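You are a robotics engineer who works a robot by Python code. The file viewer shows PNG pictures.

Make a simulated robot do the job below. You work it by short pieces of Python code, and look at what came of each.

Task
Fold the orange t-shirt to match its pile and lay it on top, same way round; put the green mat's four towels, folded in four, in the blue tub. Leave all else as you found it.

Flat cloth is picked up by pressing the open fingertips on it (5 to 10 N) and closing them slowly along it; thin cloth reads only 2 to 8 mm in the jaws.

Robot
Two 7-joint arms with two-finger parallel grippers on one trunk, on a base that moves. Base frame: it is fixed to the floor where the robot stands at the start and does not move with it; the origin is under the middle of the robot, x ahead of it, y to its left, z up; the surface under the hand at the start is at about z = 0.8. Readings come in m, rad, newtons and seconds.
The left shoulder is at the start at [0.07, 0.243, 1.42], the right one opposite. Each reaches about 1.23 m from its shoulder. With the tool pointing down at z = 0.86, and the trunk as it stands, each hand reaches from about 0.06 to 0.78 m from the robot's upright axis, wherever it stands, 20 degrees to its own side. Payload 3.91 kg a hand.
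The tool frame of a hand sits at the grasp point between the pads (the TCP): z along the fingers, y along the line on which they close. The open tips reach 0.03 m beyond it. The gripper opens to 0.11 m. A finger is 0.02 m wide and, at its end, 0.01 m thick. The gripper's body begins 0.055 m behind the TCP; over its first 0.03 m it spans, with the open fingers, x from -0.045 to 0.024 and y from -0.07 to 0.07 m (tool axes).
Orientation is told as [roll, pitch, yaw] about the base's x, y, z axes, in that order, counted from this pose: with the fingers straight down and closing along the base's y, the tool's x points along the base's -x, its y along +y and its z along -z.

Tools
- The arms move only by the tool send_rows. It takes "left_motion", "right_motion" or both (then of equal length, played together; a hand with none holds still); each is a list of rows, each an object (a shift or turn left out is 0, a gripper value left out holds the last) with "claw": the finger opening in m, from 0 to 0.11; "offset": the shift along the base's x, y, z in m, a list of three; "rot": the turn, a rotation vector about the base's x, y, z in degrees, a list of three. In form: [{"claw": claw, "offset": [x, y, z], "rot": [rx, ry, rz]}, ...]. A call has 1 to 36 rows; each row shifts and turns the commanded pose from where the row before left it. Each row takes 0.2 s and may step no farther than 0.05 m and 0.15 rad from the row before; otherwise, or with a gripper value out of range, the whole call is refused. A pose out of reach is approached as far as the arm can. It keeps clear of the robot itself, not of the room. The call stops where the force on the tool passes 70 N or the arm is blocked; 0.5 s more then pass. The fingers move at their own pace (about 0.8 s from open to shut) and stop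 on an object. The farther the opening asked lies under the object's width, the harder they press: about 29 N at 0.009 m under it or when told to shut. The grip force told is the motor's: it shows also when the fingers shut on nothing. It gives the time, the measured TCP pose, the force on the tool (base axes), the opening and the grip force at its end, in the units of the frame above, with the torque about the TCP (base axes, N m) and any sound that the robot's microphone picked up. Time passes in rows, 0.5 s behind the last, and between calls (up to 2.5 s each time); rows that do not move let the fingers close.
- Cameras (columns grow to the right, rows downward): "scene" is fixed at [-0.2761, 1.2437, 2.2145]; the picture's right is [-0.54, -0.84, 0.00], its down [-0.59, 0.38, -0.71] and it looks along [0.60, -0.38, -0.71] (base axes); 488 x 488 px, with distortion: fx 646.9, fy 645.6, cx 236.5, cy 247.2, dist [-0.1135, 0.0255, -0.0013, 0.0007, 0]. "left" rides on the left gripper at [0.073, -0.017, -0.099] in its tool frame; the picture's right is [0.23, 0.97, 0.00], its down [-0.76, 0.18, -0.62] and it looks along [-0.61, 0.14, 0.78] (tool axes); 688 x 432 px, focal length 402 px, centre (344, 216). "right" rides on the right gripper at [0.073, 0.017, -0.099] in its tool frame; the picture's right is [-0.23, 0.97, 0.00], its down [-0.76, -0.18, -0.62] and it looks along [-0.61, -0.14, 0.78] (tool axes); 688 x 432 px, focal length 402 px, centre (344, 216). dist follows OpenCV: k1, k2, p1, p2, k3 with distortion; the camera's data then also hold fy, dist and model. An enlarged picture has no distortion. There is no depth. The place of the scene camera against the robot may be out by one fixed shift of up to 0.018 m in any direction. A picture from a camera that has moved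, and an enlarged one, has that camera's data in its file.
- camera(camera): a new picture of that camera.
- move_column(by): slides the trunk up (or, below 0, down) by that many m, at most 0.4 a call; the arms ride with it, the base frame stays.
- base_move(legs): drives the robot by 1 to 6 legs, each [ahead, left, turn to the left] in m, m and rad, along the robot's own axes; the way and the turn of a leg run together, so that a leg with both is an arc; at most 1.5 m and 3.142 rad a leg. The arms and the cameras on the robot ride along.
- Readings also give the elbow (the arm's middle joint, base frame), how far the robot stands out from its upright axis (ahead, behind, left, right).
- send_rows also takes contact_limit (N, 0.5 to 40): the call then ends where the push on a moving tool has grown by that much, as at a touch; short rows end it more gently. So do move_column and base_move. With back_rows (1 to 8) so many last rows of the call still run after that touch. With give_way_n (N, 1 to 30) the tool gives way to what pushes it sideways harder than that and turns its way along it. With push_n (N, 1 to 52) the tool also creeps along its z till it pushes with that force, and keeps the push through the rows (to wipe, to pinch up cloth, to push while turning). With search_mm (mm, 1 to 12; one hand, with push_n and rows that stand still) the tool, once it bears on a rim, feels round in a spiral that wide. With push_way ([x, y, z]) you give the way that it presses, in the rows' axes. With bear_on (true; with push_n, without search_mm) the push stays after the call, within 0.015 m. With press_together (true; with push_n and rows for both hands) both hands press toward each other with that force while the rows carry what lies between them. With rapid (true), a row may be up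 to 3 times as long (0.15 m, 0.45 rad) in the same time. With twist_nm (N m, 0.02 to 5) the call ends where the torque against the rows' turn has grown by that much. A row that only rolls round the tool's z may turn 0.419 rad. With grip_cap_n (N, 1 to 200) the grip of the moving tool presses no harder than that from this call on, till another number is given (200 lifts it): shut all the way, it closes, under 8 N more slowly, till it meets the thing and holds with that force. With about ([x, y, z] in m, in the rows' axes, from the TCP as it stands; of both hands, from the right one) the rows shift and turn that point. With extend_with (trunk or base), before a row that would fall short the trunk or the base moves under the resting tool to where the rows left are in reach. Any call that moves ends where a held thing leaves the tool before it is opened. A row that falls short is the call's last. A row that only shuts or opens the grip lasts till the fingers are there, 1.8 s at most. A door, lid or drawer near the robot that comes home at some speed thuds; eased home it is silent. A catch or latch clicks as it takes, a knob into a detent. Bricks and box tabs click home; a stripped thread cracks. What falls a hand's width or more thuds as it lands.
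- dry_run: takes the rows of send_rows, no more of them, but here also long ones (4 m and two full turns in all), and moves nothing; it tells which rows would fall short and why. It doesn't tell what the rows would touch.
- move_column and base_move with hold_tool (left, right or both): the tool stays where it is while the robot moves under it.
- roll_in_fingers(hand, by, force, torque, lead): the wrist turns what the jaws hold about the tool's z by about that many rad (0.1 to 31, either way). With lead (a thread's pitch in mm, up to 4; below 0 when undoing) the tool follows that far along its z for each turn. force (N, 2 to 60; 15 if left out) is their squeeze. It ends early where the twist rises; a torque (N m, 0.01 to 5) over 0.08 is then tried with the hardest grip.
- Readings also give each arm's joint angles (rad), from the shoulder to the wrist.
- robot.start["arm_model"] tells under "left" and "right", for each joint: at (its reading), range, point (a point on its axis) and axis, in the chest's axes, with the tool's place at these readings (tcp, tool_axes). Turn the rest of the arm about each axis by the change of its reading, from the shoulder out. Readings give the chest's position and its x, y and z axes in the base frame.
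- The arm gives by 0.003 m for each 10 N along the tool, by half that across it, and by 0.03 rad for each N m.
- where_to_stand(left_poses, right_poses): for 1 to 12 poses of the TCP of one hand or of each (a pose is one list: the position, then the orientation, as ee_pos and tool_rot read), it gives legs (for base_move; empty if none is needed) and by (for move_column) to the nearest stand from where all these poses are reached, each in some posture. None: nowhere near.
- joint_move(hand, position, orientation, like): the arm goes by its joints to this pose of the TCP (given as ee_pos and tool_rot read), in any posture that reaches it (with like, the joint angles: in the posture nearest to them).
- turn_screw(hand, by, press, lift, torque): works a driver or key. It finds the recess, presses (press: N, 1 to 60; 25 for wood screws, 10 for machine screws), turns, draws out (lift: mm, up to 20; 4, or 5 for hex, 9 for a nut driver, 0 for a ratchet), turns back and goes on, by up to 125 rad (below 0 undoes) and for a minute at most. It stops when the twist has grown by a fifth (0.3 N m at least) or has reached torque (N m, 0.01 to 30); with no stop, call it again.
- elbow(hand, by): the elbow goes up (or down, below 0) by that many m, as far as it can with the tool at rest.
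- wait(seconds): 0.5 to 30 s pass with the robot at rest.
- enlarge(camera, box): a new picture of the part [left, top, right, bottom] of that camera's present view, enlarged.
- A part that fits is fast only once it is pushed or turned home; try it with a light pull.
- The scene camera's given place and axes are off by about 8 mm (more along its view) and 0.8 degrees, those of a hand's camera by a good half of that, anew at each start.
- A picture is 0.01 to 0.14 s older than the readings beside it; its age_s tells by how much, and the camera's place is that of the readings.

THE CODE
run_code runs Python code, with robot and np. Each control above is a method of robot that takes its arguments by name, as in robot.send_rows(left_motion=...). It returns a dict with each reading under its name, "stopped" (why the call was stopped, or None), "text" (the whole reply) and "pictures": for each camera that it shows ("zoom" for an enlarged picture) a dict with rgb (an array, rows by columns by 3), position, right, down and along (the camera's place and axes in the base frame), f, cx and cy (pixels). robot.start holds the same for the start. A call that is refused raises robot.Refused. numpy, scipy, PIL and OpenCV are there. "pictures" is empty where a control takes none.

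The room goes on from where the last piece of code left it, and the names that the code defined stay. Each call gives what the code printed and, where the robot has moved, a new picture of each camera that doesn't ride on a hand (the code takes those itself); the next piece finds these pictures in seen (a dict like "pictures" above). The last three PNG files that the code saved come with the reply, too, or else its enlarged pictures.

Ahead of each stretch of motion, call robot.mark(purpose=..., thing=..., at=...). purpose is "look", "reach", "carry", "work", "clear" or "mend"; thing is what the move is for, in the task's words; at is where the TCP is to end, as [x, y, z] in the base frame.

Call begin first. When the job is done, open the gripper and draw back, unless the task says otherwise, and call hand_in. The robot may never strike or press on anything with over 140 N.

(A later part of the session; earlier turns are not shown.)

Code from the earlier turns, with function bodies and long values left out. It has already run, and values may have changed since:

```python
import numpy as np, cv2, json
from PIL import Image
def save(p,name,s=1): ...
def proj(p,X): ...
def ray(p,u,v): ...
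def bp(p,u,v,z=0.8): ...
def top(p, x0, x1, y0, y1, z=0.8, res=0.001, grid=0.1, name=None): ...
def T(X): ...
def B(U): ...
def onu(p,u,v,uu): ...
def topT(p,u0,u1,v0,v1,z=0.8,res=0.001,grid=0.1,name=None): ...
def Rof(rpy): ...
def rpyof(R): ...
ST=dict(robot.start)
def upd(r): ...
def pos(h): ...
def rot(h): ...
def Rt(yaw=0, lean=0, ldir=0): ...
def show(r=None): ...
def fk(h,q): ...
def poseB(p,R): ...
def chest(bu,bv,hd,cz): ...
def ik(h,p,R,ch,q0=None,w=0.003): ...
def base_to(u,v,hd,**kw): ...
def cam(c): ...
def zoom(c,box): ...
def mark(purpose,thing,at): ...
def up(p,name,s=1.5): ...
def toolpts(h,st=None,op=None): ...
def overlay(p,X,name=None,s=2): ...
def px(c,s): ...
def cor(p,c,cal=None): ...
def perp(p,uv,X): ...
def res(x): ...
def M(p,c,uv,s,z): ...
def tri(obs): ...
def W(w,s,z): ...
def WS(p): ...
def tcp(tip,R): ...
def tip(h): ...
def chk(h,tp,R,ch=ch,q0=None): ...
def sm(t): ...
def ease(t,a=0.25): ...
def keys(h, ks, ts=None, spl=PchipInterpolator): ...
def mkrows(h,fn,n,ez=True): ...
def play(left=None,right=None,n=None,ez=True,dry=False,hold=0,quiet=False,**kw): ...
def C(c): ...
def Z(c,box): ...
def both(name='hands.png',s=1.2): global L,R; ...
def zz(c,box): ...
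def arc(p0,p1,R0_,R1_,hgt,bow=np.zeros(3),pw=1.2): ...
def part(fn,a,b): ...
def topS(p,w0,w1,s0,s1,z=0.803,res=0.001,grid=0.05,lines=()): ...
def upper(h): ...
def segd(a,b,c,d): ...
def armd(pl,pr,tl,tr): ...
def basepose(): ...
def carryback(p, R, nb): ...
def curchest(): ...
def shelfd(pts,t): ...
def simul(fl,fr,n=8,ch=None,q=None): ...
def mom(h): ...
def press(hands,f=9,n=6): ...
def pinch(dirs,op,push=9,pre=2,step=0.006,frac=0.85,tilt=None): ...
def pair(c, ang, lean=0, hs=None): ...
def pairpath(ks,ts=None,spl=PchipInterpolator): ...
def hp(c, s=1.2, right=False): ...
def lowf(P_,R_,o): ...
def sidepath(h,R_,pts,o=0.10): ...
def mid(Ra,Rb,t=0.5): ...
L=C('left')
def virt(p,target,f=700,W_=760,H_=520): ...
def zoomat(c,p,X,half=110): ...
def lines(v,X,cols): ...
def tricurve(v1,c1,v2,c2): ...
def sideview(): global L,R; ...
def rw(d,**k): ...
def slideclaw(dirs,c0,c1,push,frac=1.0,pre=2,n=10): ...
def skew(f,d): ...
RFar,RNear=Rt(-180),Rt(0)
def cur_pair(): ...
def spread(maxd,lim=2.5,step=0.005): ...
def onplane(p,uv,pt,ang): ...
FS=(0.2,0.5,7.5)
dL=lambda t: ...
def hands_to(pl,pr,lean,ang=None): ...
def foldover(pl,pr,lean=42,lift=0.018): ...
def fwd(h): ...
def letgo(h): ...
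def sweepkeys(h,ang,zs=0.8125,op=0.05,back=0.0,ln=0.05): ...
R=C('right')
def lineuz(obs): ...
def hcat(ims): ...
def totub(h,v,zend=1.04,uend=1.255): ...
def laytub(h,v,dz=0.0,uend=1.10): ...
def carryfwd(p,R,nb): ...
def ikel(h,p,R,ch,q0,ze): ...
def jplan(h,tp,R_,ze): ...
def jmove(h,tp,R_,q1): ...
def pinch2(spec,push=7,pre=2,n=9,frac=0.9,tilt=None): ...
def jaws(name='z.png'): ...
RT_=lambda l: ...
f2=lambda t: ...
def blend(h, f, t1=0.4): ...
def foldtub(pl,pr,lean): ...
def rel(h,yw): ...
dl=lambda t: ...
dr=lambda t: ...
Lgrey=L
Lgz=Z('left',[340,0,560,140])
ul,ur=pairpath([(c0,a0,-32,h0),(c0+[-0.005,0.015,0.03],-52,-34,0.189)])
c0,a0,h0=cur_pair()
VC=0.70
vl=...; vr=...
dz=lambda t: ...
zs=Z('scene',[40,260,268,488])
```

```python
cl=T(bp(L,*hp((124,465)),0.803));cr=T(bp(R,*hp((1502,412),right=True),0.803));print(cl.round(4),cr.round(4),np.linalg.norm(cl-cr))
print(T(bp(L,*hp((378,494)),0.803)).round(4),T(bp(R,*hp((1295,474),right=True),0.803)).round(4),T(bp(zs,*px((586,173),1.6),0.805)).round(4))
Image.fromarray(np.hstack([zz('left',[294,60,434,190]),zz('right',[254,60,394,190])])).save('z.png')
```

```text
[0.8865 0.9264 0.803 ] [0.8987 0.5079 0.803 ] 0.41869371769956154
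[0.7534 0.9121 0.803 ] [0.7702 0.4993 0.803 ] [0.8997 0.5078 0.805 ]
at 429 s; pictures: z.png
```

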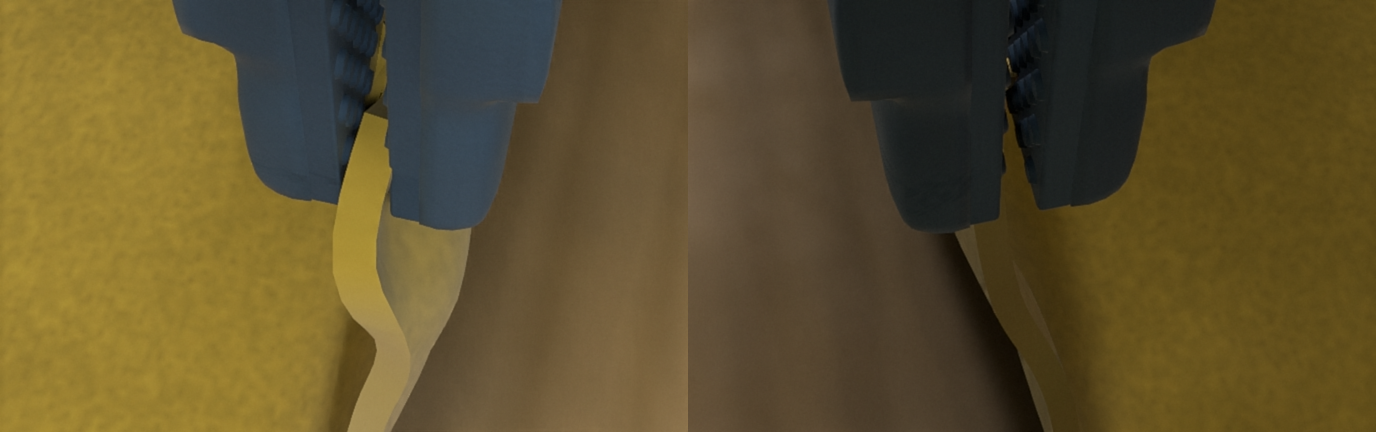

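```python
fl,fr=foldover((0.866,0.906,0.823),(0.892,0.504,0.824),lean=40)
mark('work','yellow towel',(0.898,0.705,0.846))
r=play(fl,fr,n=10)
both();zs=Z('scene',[60,280,260,470]);save(zs,'z.png',1.6)
```

```text
10 rows
stopped: None  t 432.2
left pos [0.8845 0.9079 0.846 ] rpyT [-39.9   0.  -86.6] F [ 0.3 -1.9  0.3] open 0.0037 grip 28.9 elbow [0.57 1.11 1.17] q [ 0.97  0.66 -1.39  1.27  1.52 -1.84 -1.03]
right pos [0.9108 0.5056 0.8463] rpyT [40.1  0.1 93.5] F [-0.3  1.5 -0.2] open 0.0026 grip 29.1 elbow [0.73 0.12 1.12] q [ 0.91  0.45 -1.32  1.32  1.56 -1.79 -0.64]
base [0.2   0.505] 7.6 chest z 1.422 out [0.92, 0.27, 0.64, 0.54]
at 432 s; pictures: scene, hands.png, z.png
```

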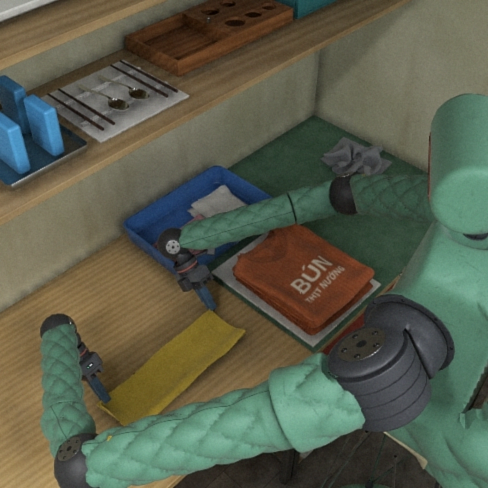

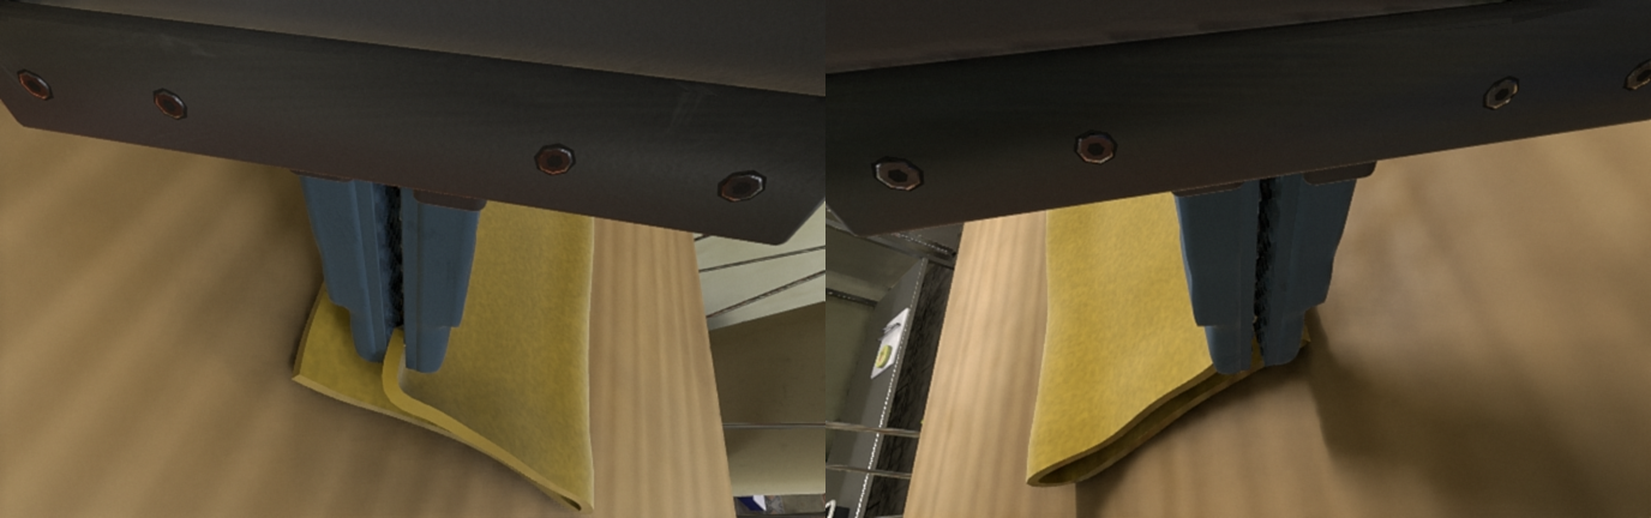

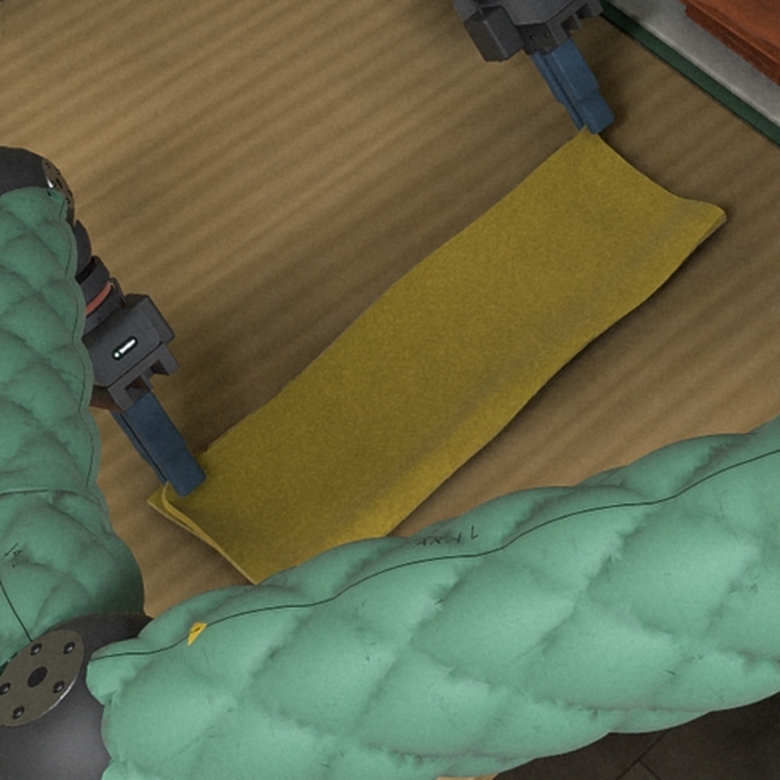

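```python
def letgo_keys(h):
    p=tip(h);f=fwd(h);u_=upper(h)
    return [(p+u_*0.014,None,0.032),(p+u_*0.022+f*0.025+[0,0,0.01],None,0.05)]
def to_centre(cen,yaw):
    RC=Rt(yaw);kr=letgo_keys('right');kl=letgo_keys('left');e=kr[-1][0];cen=np.array(cen)
    fr=keys('right',kr+[(np.r_[(e*0.62+cen*0.38)[:2],0.885],mid(rot('right'),RC,0.45),0.06),(np.r_[(e*0.05+cen*0.95)[:2],0.878],mid(rot('right'),RC,0.93),0.07),(cen,RC,0.07)],ts=[0.13,0.22,0.53,0.86,1])
    e=kl[-1][0]
    fl=keys('left',kl+[(e+[0.01,0.025,0.05],mid(rot('left'),Rt(-112),0.4),0.045),(np.array([0.91,0.94,0.96]),Rt(-112),0.04)],ts=[0.13,0.22,0.53,1])
    return fl,fr,RC
fl,fr,RC=to_centre((0.826,0.712,0.852),2)
mark('reach','yellow towel',(0.826,0.712,0.882))
r=play(fl,fr,ez=False)
both();zs=Z('scene',[60,280,260,470]);save(zs,'z.png',1.6)
a=topT(zs,0.68,0.96,0.46,0.98,z=0.81,res=0.0006,grid=0.05);b=topT(R,0.68,0.96,0.46,0.98,z=0.81,res=0.0006,grid=0.05)
Image.fromarray(np.vstack([a,b])).save('t.png')
```

```text
17 rows
stopped: None  t 436.4
left pos [0.9099 0.9408 0.9903] rpyT [-1.000e-01  1.000e-01 -1.119e+02] F [ 0.3 -0.1 -0.2] open 0.0393 grip 0.0 elbow [0.49 1.21 1.27] q [ 1.09  0.95 -1.37  1.75  1.25 -1.42 -1.29]
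right pos [0.826  0.7124 0.8818] rpyT [-0.3  0.2  2.6] F [-0.4 -0.3 -0.1] open 0.0685 grip 0.1 elbow [0.72 0.22 1.08] q [ 0.86  0.27 -1.36  1.66  0.88 -1.61  1.39]
base [0.2   0.505] 7.6 chest z 1.4226 out [0.82, 0.27, 0.76, 0.43]
at 436 s; pictures: scene, hands.png, z.png, t.png
```

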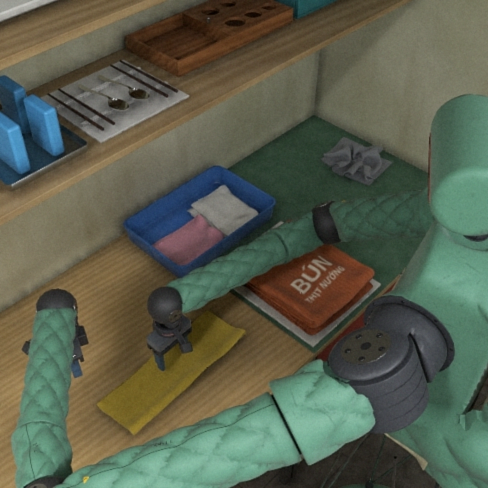

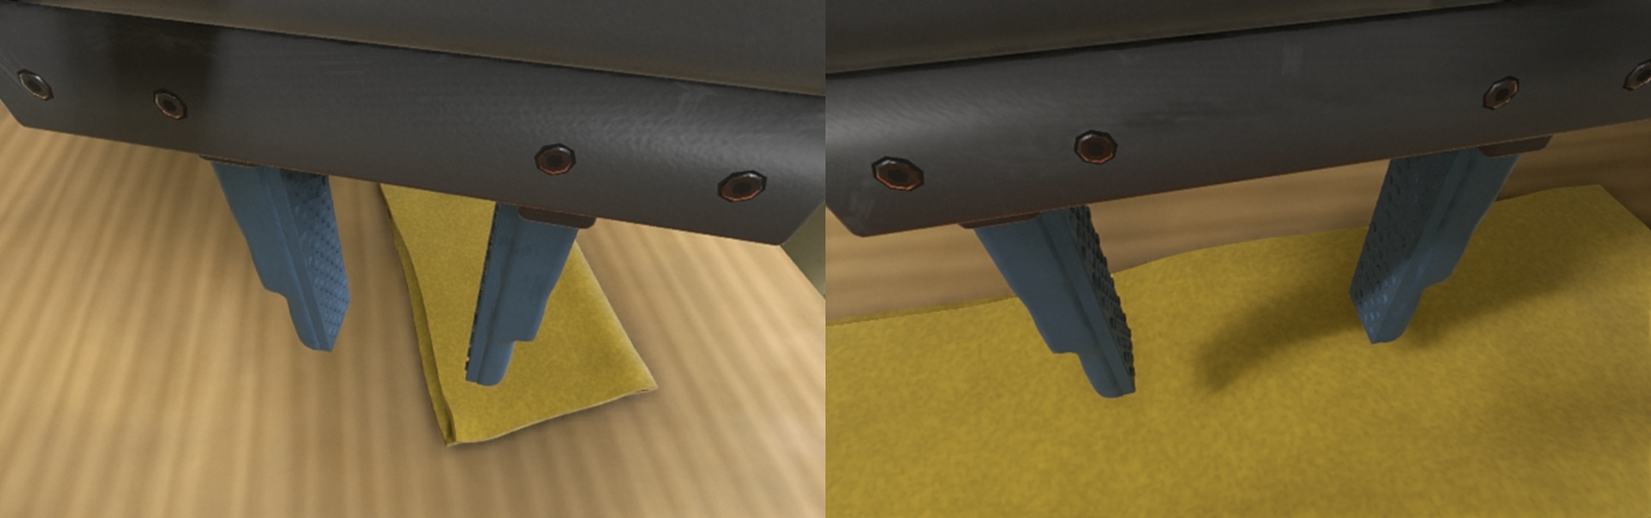

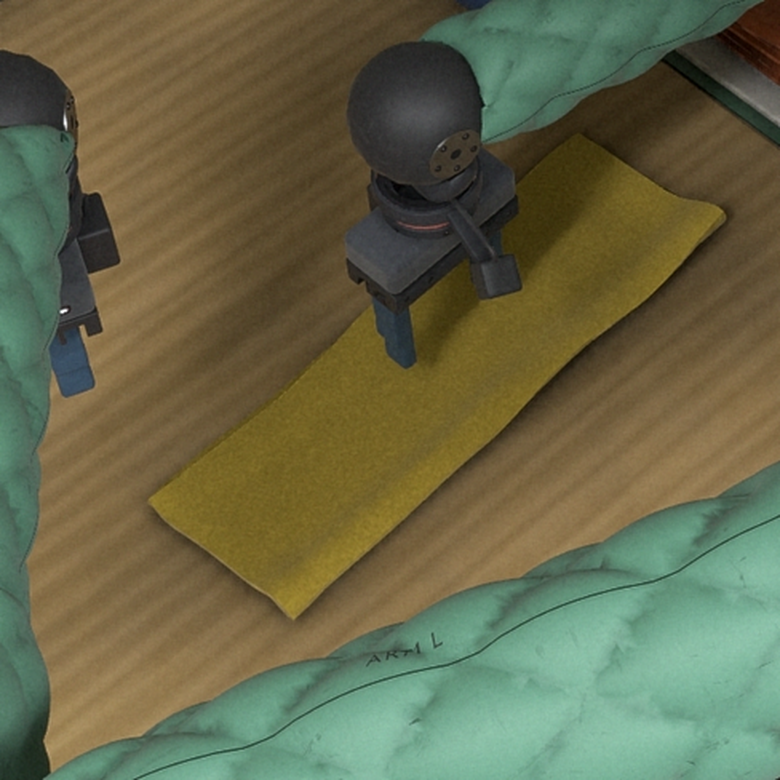

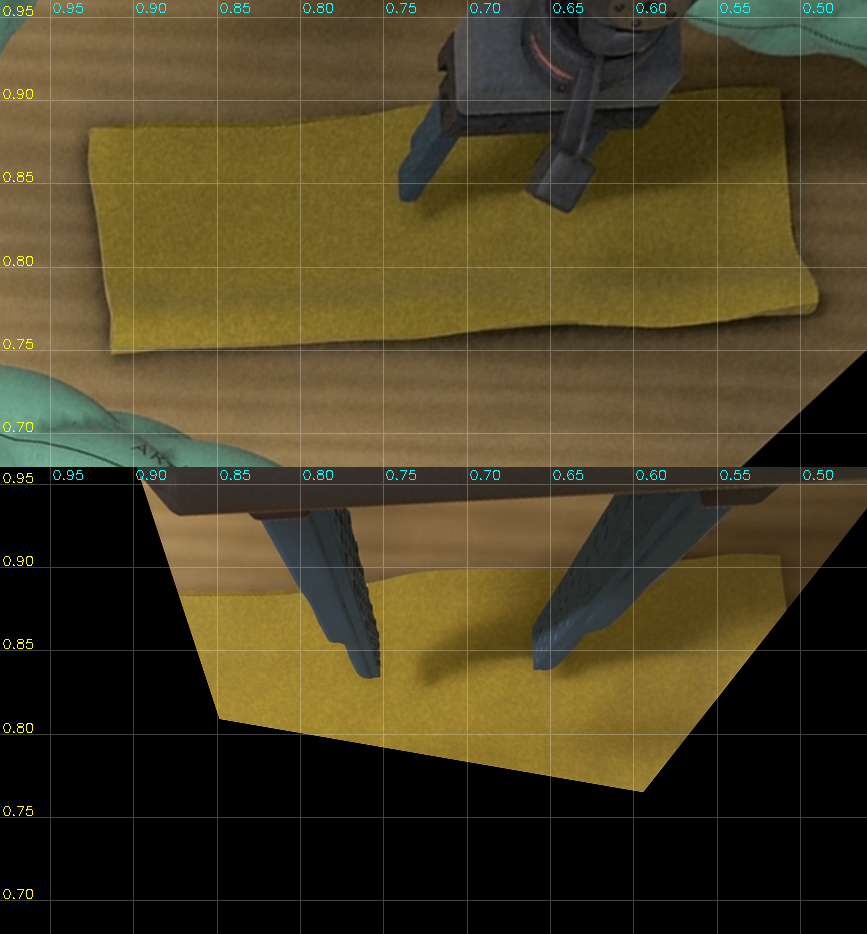

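```python
RC=Rt(3.5)
r=play(None,keys('right',[((0.828,0.7135,0.815),RC,0.07)]),n=3,quiet=True)
mark('work','yellow towel',(0.828,0.7135,0.838))
r=pinch({'right':(0,0)},0.07,push=10,pre=4,step=0.007,frac=0)
both();save(Z('scene',[60,280,260,470]),'z.png',1.6)
```

```text
stopped: None  t 442.9
left pos [0.9098 0.9409 0.9905] rpyT [-1.000e-01  1.000e-01 -1.119e+02] F [0.2 0.1 0.1] open 0.0393 grip 0.0 elbow [0.49 1.21 1.27] q [ 1.09  0.95 -1.37  1.75  1.26 -1.42 -1.29]
right pos [0.8281 0.7132 0.8357] rpyT [0.5 0.  3.3] F [ 0.1  1.5 10.2] open 0.009 grip 29.0 elbow [0.71 0.22 1.06] q [ 0.82  0.26 -1.37  1.59  0.84 -1.54  1.34]
base [0.2   0.505] 7.6 chest z 1.4227 out [0.82, 0.27, 0.76, 0.42]
at 443 s; pictures: scene, hands.png, z.png
```

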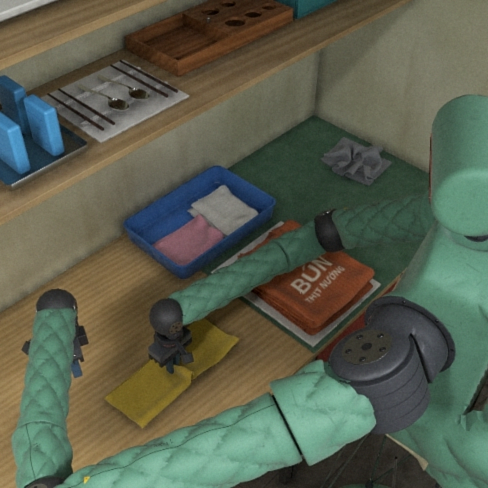

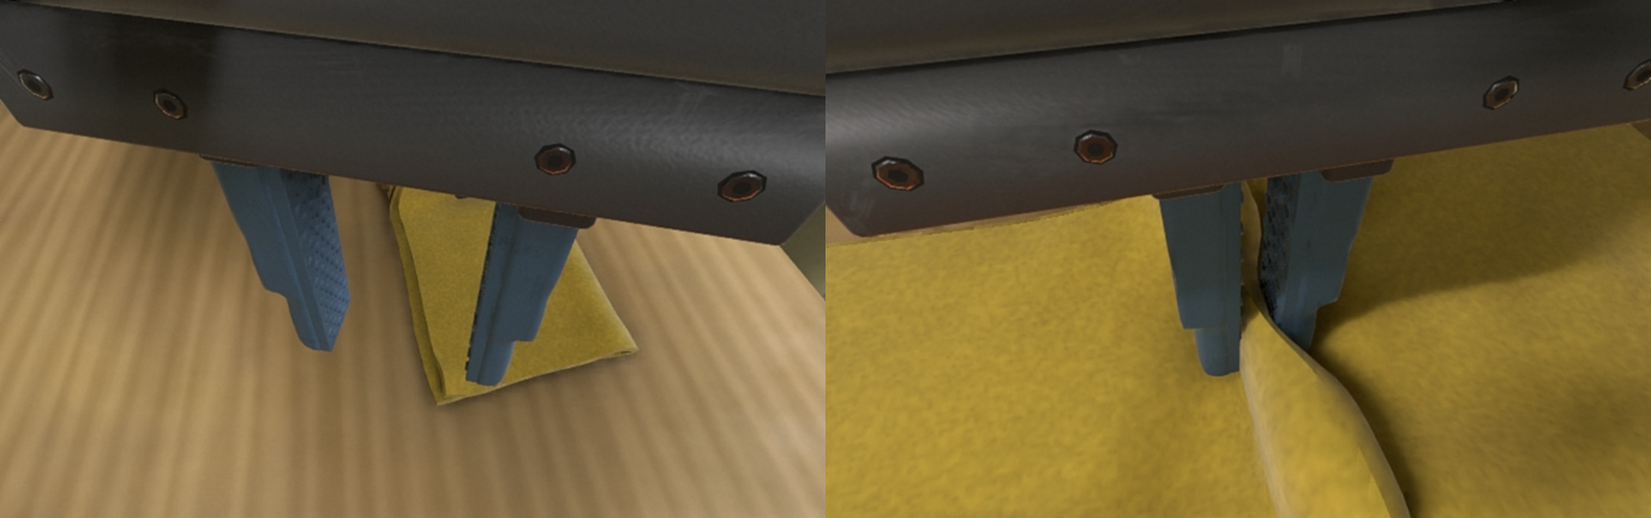

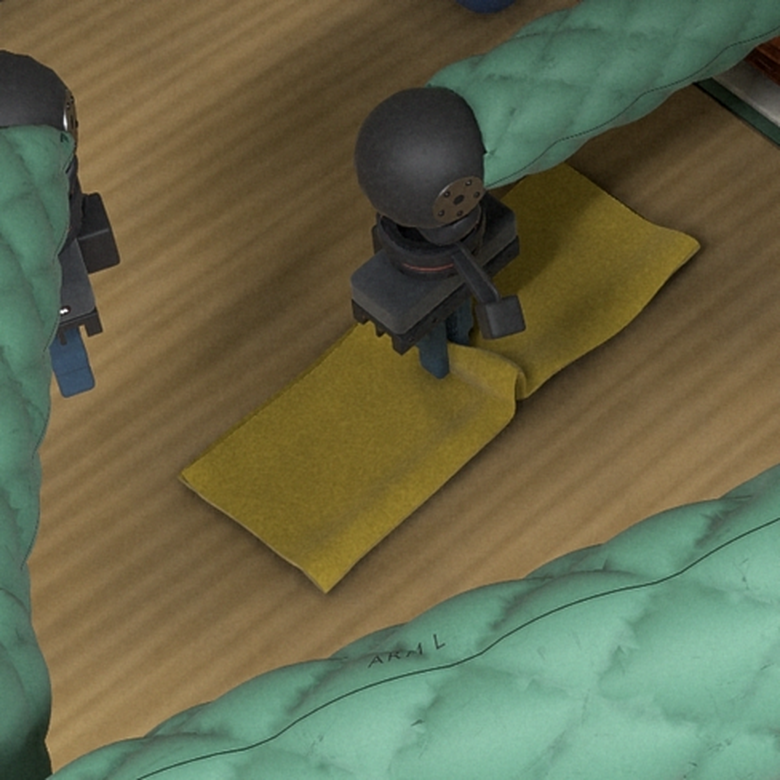

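```python
def lift_to_tub(v,zend=1.055,uend=1.258):
    p=tip('right');R0_=rot('right');Re=Rt(90,35,180)
    return keys('right',[(p+[0,0,0.12],R0_),(p+[0.008,-0.01,0.22],mid(R0_,Rt(22,14,180),0.25)),((0.91,0.61,1.08),Rt(24,14,180)),((1.05,0.44+0.3*(v-0.195),1.092),Rt(54,29,180)),((1.19,0.6*v+0.4*0.36,1.082),Rt(80,35,180)),((uend,v,zend),Re)],ts=[0.15,0.28,0.46,0.67,0.86,1])
fr=lift_to_tub(0.19)
q=simul(None,fr,6)
mark('carry','yellow towel',(1.24,0.19,1.08))
r=play(None,fr,n=30)
both();save(Z('scene',[130,90,300,260]),'z.png',1.7)
```

```text
0.00 l e0.000 q[ 1.1  0.9 -1.4  1.7  1.3 -1.4 -1.3] elb[0.49 1.21 1.27] shelf0.22 rwall1.24 r e0.000 q[ 0.8  0.2 -1.4  1.6  0.8 -1.5  1.3] elb[0.71 0.23 1.06] shelf0.40 rwall0.71 d0.24
0.17 l e0.000 q[ 1.1  0.9 -1.4  1.7  1.3 -1.4 -1.3] elb[0.49 1.21 1.27] shelf0.22 rwall1.24 r e0.000 q[ 0.9  0.3 -1.3  1.7  0.9 -1.7  1.4] elb[0.74 0.22 1.11] shelf0.28 rwall0.71 d0.24
0.33 l e0.000 q[ 1.1  0.9 -1.4  1.7  1.3 -1.4 -1.3] elb[0.49 1.21 1.27] shelf0.22 rwall1.24 r e0.000 q[ 1.   0.3 -1.3  1.9  1.  -1.8  1.3] elb[0.78 0.2  1.17] shelf0.21 rwall0.69 d0.26
0.50 l e0.000 q[ 1.1  0.9 -1.4  1.7  1.3 -1.4 -1.3] elb[0.49 1.21 1.27] shelf0.22 rwall1.24 r e0.000 q[ 1.1  0.5 -1.3  1.9  0.9 -1.7  0.9] elb[0.78 0.1  1.23] shelf0.16 rwall0.58 d0.36
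0.67 l e0.000 q[ 1.1  0.9 -1.4  1.7  1.3 -1.4 -1.3] elb[0.49 1.21 1.27] shelf0.22 rwall1.24 r e0.000 q[ 1.2  0.8 -1.4  1.9  0.8 -1.4  0.3] elb[ 0.74 -0.02  1.28] shelf0.11 rwall0.47 d0.50
0.83 l e0.000 q[ 1.1  0.9 -1.4  1.7  1.3 -1.4 -1.3] elb[0.49 1.21 1.27] shelf0.22 rwall1.24 r e0.000 q[ 1.3  0.9 -1.4  1.6  0.9 -1.1 -0.3] elb[ 0.7  -0.08  1.32] shelf0.11 rwall0.41 d0.68
1.00 l e0.000 q[ 1.1  0.9 -1.4  1.7  1.3 -1.4 -1.3] elb[0.49 1.21 1.27] shelf0.22 rwall1.24 r e0.000 q[ 1.3  0.9 -1.5  1.4  1.  -0.9 -0.8] elb[ 0.71 -0.07  1.32] shelf0.12 rwall0.42 d0.78
36 rows
stopped: None  t 451.1
left pos [0.9101 0.9397 0.9907] rpyT [-1.000e-01  1.000e-01 -1.119e+02] F [-0.2 -0.1  0.1] open 0.0393 grip 0.0 elbow [0.49 1.21 1.27] q [ 1.09  0.96 -1.37  1.75  1.26 -1.42 -1.29]
right pos [1.2407 0.1892 1.0751] rpyT [-35.2  -0.3  90. ] F [ 0.1  0.3 -0.5] open 0.0087 grip 29.1 elbow [ 0.7  -0.08  1.33] q [ 1.3   0.9  -1.5   1.41  0.98 -0.93 -0.74]
base [0.2   0.505] 7.6 chest z 1.4222 out [1.02, 0.27, 0.75, 0.73]
at 452 s; pictures: scene, hands.png, z.png
```

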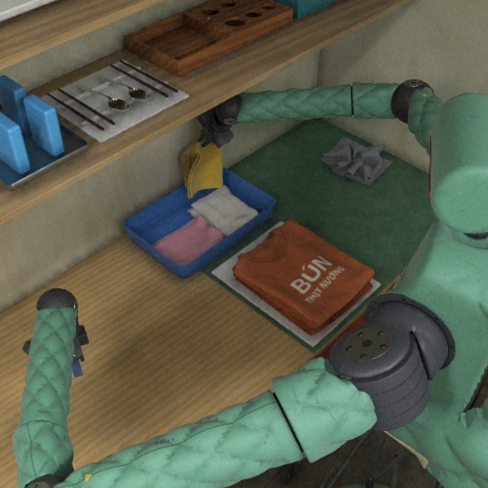

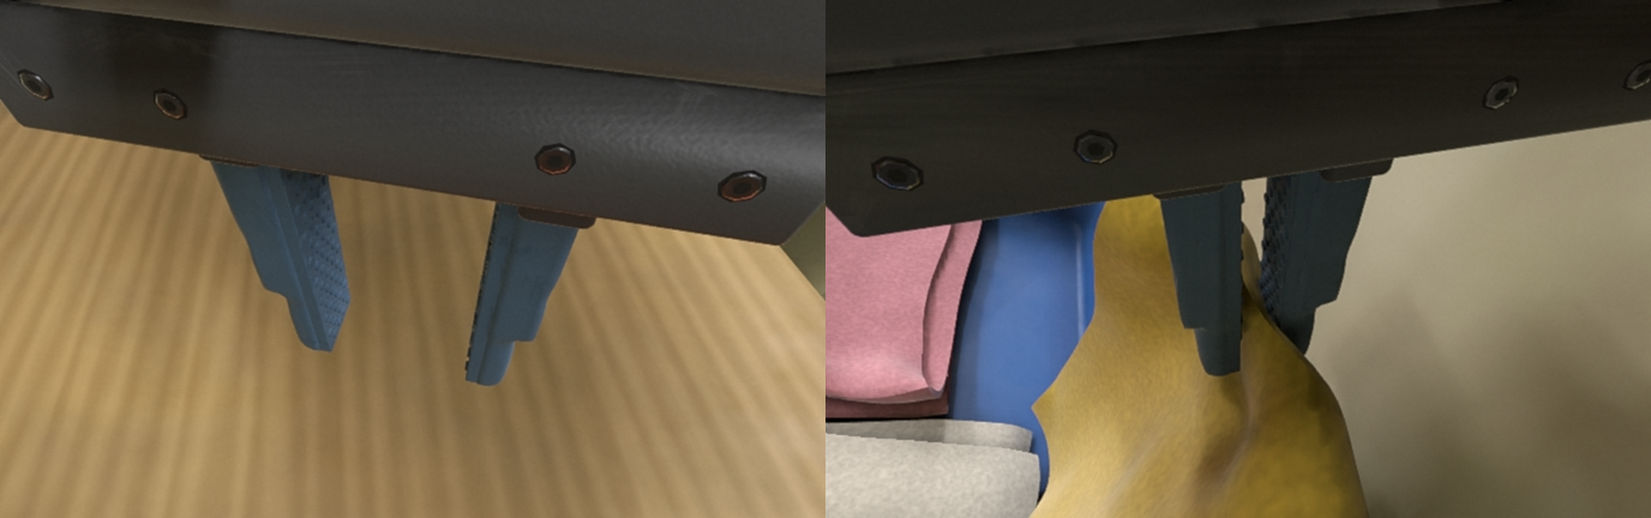

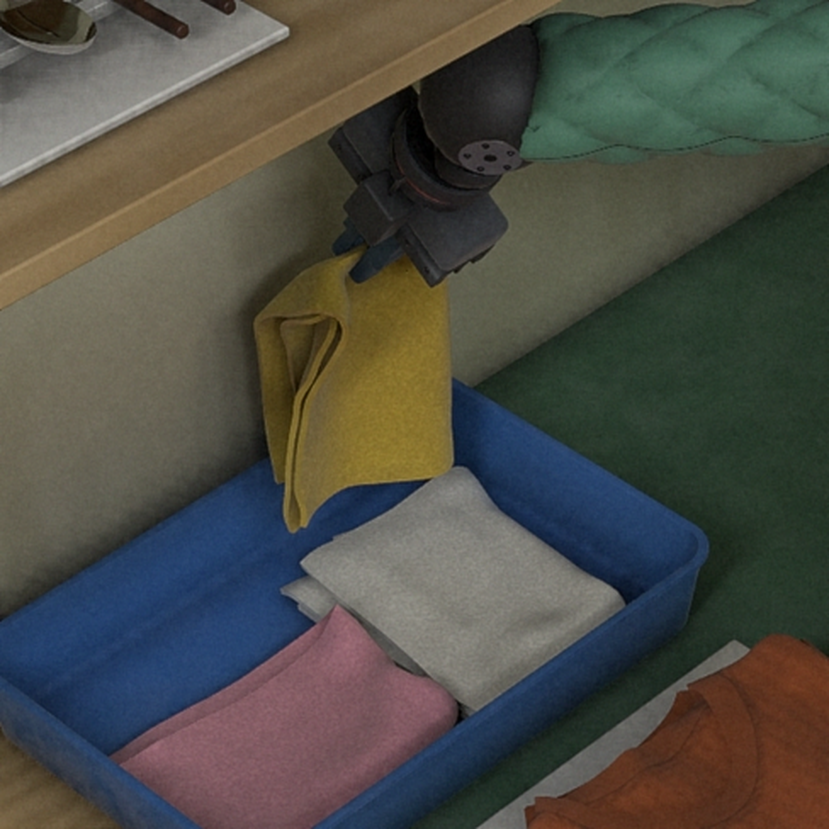

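```python
z2=Z('scene',[130,90,300,260])
c=tri([(z2,px((298,530),1.7)),(R,hp((1031,407),right=True))]);print(c,tip('right'))
print('far corner if same z',T(bp(z2,*px((278,483),1.7),c[2])).round(3),T(bp(z2,*px((278,483),1.7),c[2]+0.015)).round(3))
print('near half right',T(bp(z2,*px((447,475),1.7),c[2])).round(3),T(bp(z2,*px((350,487),1.7),c[2])).round(3))
```

```text
[1.251  0.2554 0.8658] [1.25799848 0.18937381 1.05057981]
far corner if same z [1.299 0.232 0.866] [1.285 0.243 0.881]
near half right [1.222 0.144 0.866] [1.261 0.2   0.866]
at 452 s; pictures: 663_zoom.png
```

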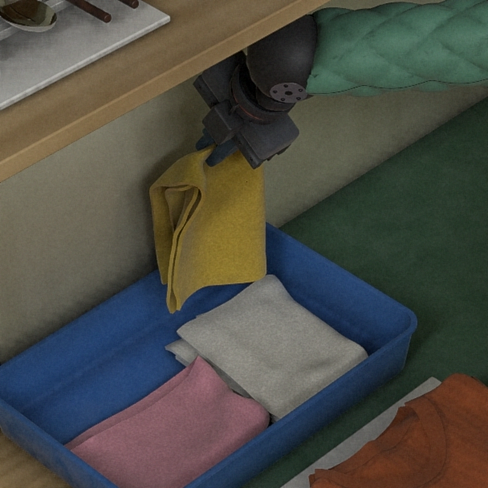

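```python
def laytub2(v,dz=0.0,uend=1.098):
    Re=Rt(90,35,180)
    return keys('right',[((1.256,v,1.012+dz),Re),((1.273,v,0.993+dz),Re),((1.25,v,0.962+dz),Re),((1.20,v,0.923+dz),Re),((1.145,v,0.883+dz),Re),((uend,v,0.856+dz),Rt(90,37,180))],ts=[0.1,0.22,0.38,0.6,0.8,1])
mark('carry','yellow towel',(1.08,0.19,0.898))
r=play(None,laytub2(0.189,0.018),n=15)
both();save(Z('scene',[160,150,290,280]),'z.png',1.6)
```

```text
15 rows
stopped: None  t 455.6
left pos [0.9102 0.9396 0.9907] rpyT [-1.000e-01  1.000e-01 -1.119e+02] F [0.1 0.3 0.1] open 0.0393 grip 0.1 elbow [0.49 1.21 1.27] q [ 1.09  0.95 -1.37  1.74  1.26 -1.42 -1.3 ]
right pos [1.0796 0.189  0.898 ] rpyT [-36.8   0.2  90.3] F [ 0.3  0.3 -0.4] open 0.0087 grip 28.8 elbow [ 0.63 -0.13  1.26] q [ 1.02  1.02 -1.54  1.67  0.56 -0.82 -0.36]
base [0.2   0.505] 7.6 chest z 1.4232 out [0.86, 0.27, 0.75, 0.77]
at 456 s; pictures: scene, hands.png, z.png
```

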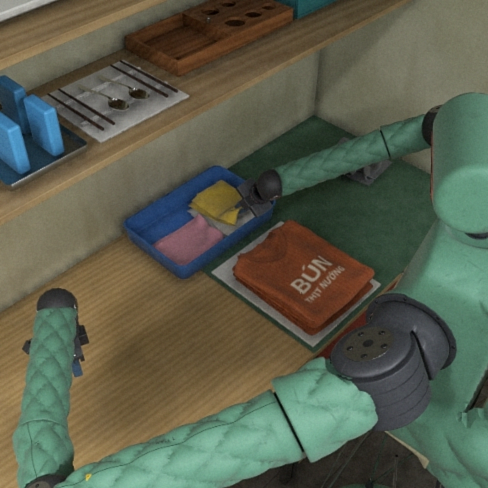

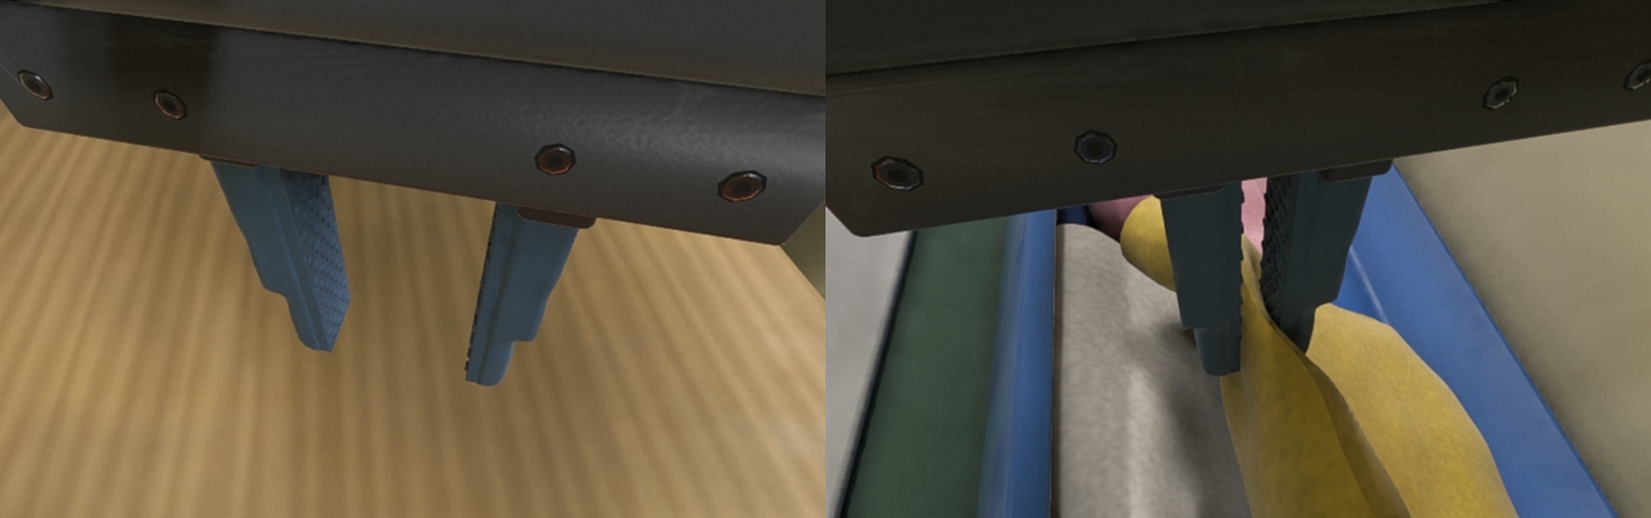

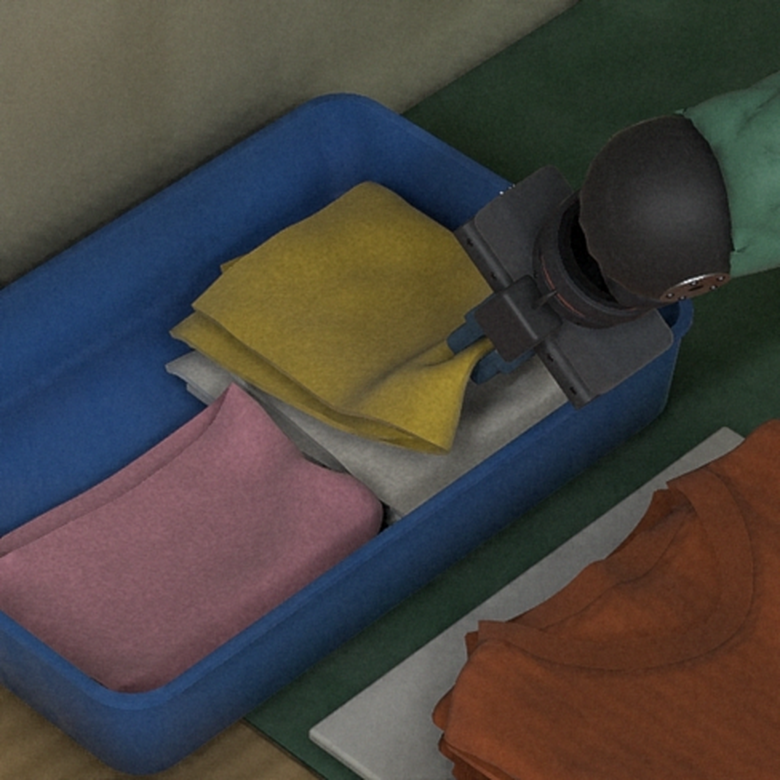

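```python
def tubrelease():
    p=tip('right');u_=upper('right');zt_=rot('right')[:,2]
    return keys('right',[(p+u_*0.008,None,0.03),(p+u_*0.010-zt_*0.025,None,0.035),(p+u_*0.012-zt_*0.06,None,0.04)],ts=[0.45,0.75,1])
mark('clear','yellow towel',(1.053,0.19,0.953))
r=play(None,tubrelease(),n=7)
both();save(Z('scene',[160,150,290,280]),'z.png',1.6)
Zgrey=Z('scene',[310,125,400,195])
Image.fromarray(np.hstack([topT(p_,0.88,1.2,-0.5,-0.22,z=0.806,res=0.0005,grid=0.05) for p_ in(Zgrey,Lgrey)])).save('t.png')
```

```text
7 rows
stopped: None  t 457.9
left pos [0.9102 0.9397 0.9907] rpyT [-1.000e-01  1.000e-01 -1.118e+02] F [-0.1  0.1  0.2] open 0.0393 grip 0.0 elbow [0.49 1.21 1.27] q [ 1.09  0.95 -1.37  1.74  1.26 -1.42 -1.3 ]
right pos [1.0529 0.1895 0.9534] rpyT [-37.1  -0.2  90.2] F [ 0.   0.1 -0.1] open 0.0388 grip 0.1 elbow [ 0.61 -0.15  1.29] q [ 1.05  1.09 -1.51  1.8   0.59 -0.9  -0.36]
base [0.2   0.505] 7.6 chest z 1.4232 out [0.84, 0.27, 0.75, 0.79]
at 458 s; pictures: scene, hands.png, z.png, t.png
```

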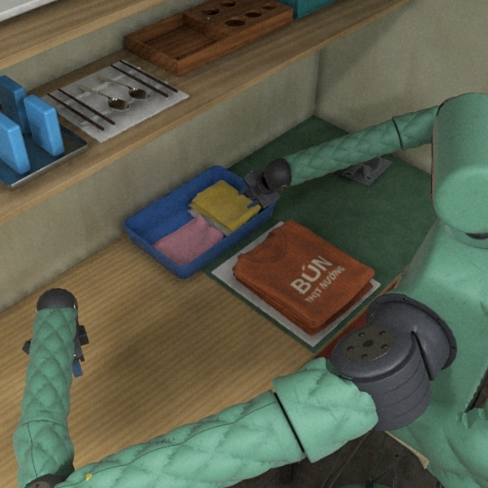

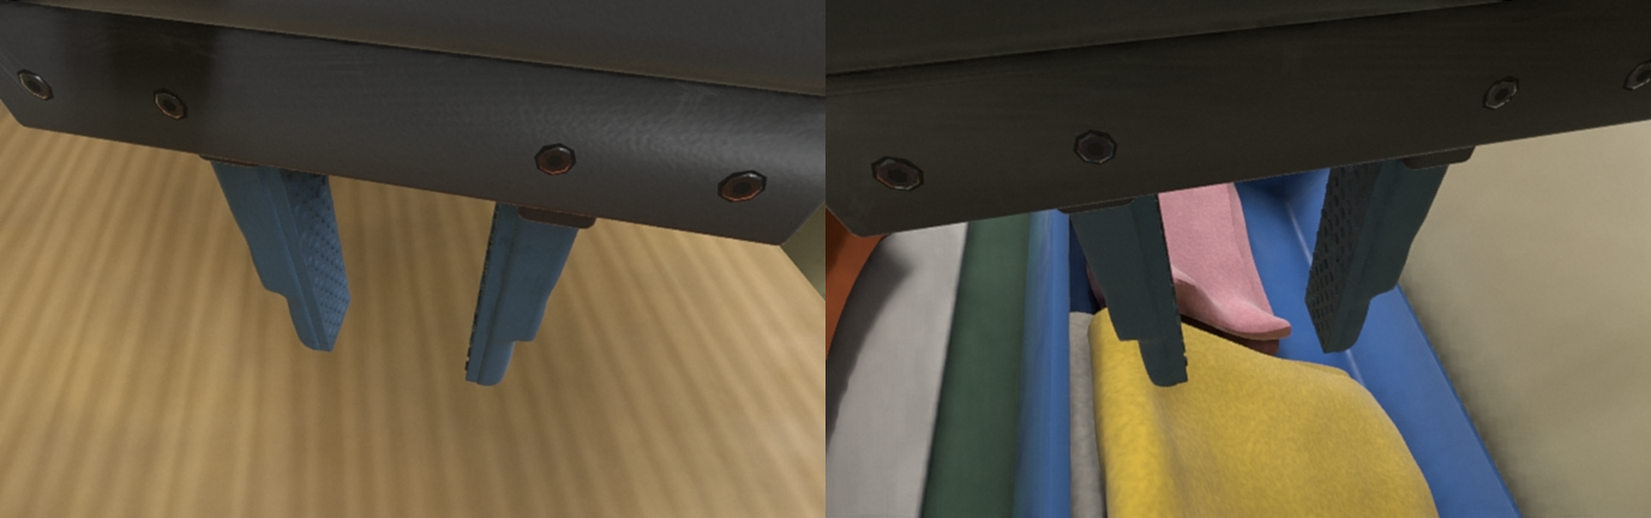

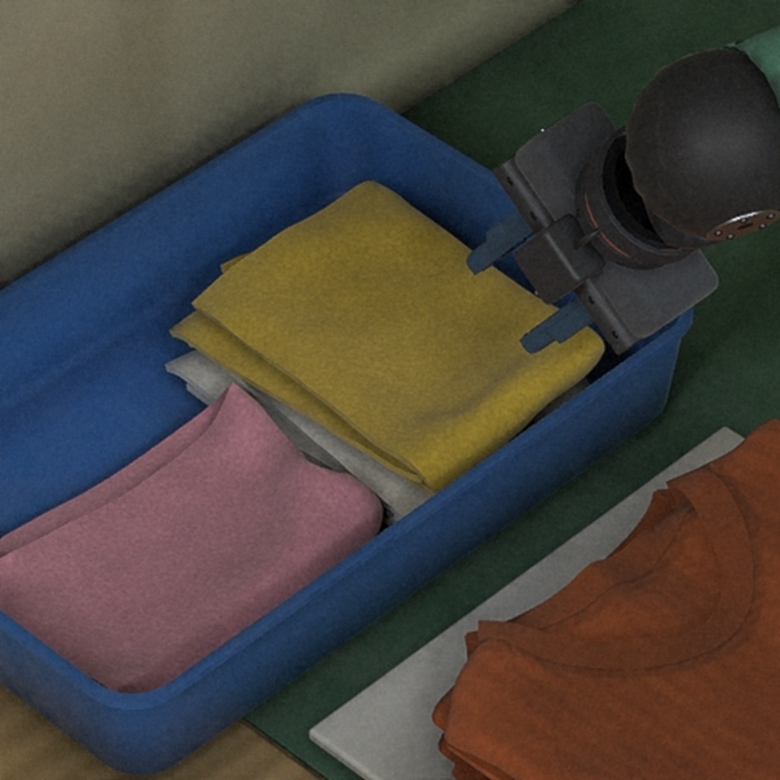

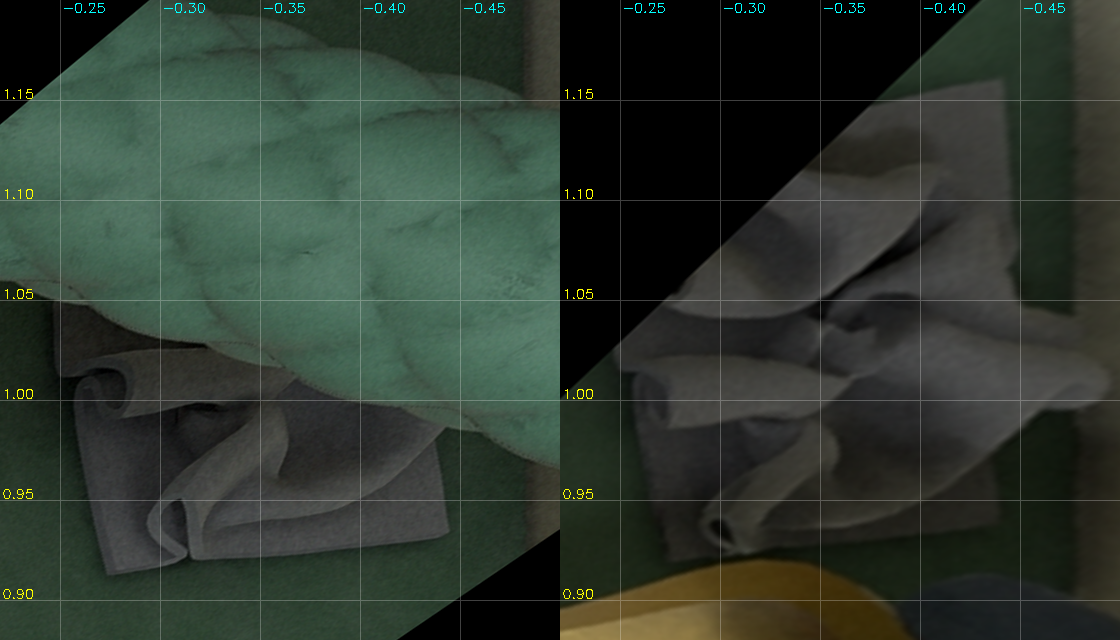

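```python
nb=(0.24,0.28,-48);ch=chest(*nb,1.42)
hl,hr=np.array([1.045,-0.2,0.945]),np.array([0.885,-0.30,0.935])
bl,br=carryback(hl,Rt(-172),nb),carryback(hr,RNear,nb);print(bl[0].round(3),br[0].round(3))
fl=keys('left',[(bl[0],bl[1],0.04)]);fr=keys('right',[((1.05,0.33,0.95),mid(rot('right'),br[1],0.35),0.04),(br[0],br[1],0.04)])
q=simul(fl,fr,3)
u0,v0,h0_=basepose()
for t in np.linspace(0,1,7):
    b=(u0+(nb[0]-u0)*t,v0+(nb[1]-v0)*t,h0_+(nb[2]-h0_)*t);c,Rc=chest(*b,1.42)
    print(np.round(b,2),[((fk(h,q[h])[2][3]@Rc.T+c).round(2),(Rc@fk(h,q[h])[0]+c).round(2)) for h in q])
gl,gr=np.array([1.12,-0.285,0.805]),np.array([0.935,-0.29,0.805])
dl=lambda t:(hl+(gl-hl)*t,RFar,0);dr=lambda t:(hr+(gr-hr)*t,RNear,0)
q=simul(dl,dr,1,ch,q)
ul,ur=pairpath([((1.027,-0.29,0.805),-90,-2,0.092),((1.0,-0.26,0.97),-80,-12,0.125)])
q=simul(ul,ur,1,ch,q)
```

```text
[1.051 0.898 0.945] [1.043 0.71  0.935]
0.00 l e0.000 q[ 1.1  0.9 -1.4  1.7  1.3 -1.4 -1.3] elb[0.49 1.2  1.27] shelf0.22 rwall1.23 r e0.000 q[ 1.1  1.1 -1.5  1.8  0.6 -0.9 -0.4] elb[ 0.62 -0.15  1.28] shelf0.27 rwall0.33 d0.75
0.33 l e0.000 q[ 1.1  0.9 -1.4  1.6  1.3 -1.4 -1.4] elb[0.53 1.17 1.26] shelf0.21 rwall1.23 r e0.000 q[ 1.1  0.8 -1.5  1.8  0.8 -1.3 -0.1] elb[ 0.71 -0.05  1.25] shelf0.23 rwall0.44 d0.56
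0.67 l e0.000 q[ 1.1  0.8 -1.4  1.5  1.3 -1.4 -1.4] elb[0.57 1.14 1.26] shelf0.21 rwall1.23 r e0.000 q[ 1.1  0.5 -1.4  1.6  1.  -1.5  0. ] elb[0.78 0.1  1.22] shelf0.21 rwall0.58 d0.37
1.00 l e0.000 q[ 1.2  0.7 -1.4  1.3  1.3 -1.4 -1.5] elb[0.61 1.11 1.25] shelf0.20 rwall1.23 r e0.000 q[ 1.1  0.2 -1.4  1.2  1.1 -1.5  0.2] elb[0.8  0.28 1.2 ] shelf0.22 rwall0.75 d0.19
[0.2  0.51 7.61] [(array([0.6 , 1.11, 1.25]), array([1.05, 0.9 , 0.97])), (array([0.8 , 0.28, 1.2 ]), array([1.04, 0.71, 0.96]))]
[ 0.21  0.47 -1.66] [(array([0.7 , 1.  , 1.25]), array([1.11, 0.72, 0.97])), (array([0.76, 0.15, 1.2 ]), array([1.07, 0.54, 0.96]))]
[  0.21   0.43 -10.92] [(array([0.79, 0.88, 1.25]), array([1.14, 0.54, 0.97])), (array([0.71, 0.03, 1.2 ]), array([1.08, 0.36, 0.96]))]
[  0.22   0.39 -20.19] [(array([0.86, 0.74, 1.25]), array([1.16, 0.35, 0.97])), (array([ 0.64, -0.09,  1.2 ]), array([1.06, 0.18, 0.96]))]
[  0.23   0.36 -29.46] [(array([0.91, 0.6 , 1.25]), array([1.14, 0.16, 0.97])), (array([ 0.56, -0.18,  1.2 ]), array([1.02, 0.01, 0.96]))]
[  0.23   0.32 -38.73] [(array([0.95, 0.45, 1.25]), array([ 1.11, -0.02,  0.97])), (array([ 0.48, -0.27,  1.2 ]), array([ 0.96, -0.15,  0.96]))]
[  0.24   0.28 -48.  ] [(array([0.97, 0.29, 1.25]), array([ 1.05, -0.2 ,  0.97])), (array([ 0.39, -0.34,  1.2 ]), array([ 0.89, -0.3 ,  0.96]))]
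0.00 l e0.000 q[ 1.2  0.7 -1.4  1.3  1.3 -1.4 -1.7] elb[0.97 0.29 1.25] shelf0.14 rwall0.28 r e0.000 q[ 1.1  0.2 -1.4  1.2  1.1 -1.5  0.1] elb[ 0.39 -0.34  1.2 ] shelf0.26 rwall0.14 d0.19
1.00 l e0.000 q[ 1.1  0.3 -1.4  0.6  1.3 -1.2 -2. ] elb[0.88 0.12 1.2 ] shelf0.22 rwall0.20 r e0.000 q[ 1.1 -0.  -1.4  0.8  1.1 -1.3  0. ] elb[ 0.45 -0.26  1.16] shelf0.36 rwall0.20 d0.16
0.00 l e0.000 q[ 1.1  0.3 -1.4  0.6  1.3 -1.2 -2. ] elb[0.88 0.12 1.2 ] shelf0.22 rwall0.20 r e0.000 q[ 1.1 -0.  -1.4  0.8  1.1 -1.3  0. ] elb[ 0.45 -0.26  1.16] shelf0.36 rwall0.20 d0.16
1.00 l e0.000 q[ 1.2  0.7 -1.3  1.2  1.3 -1.3 -1.6] elb[0.97 0.28 1.25] shelf0.14 rwall0.25 r e0.000 q[ 1.2  0.2 -1.5  1.4  1.  -1.6  0.1] elb[ 0.38 -0.36  1.22] shelf0.24 rwall0.13 d0.25
at 458 s; pictures: none, as the robot has not moved
```

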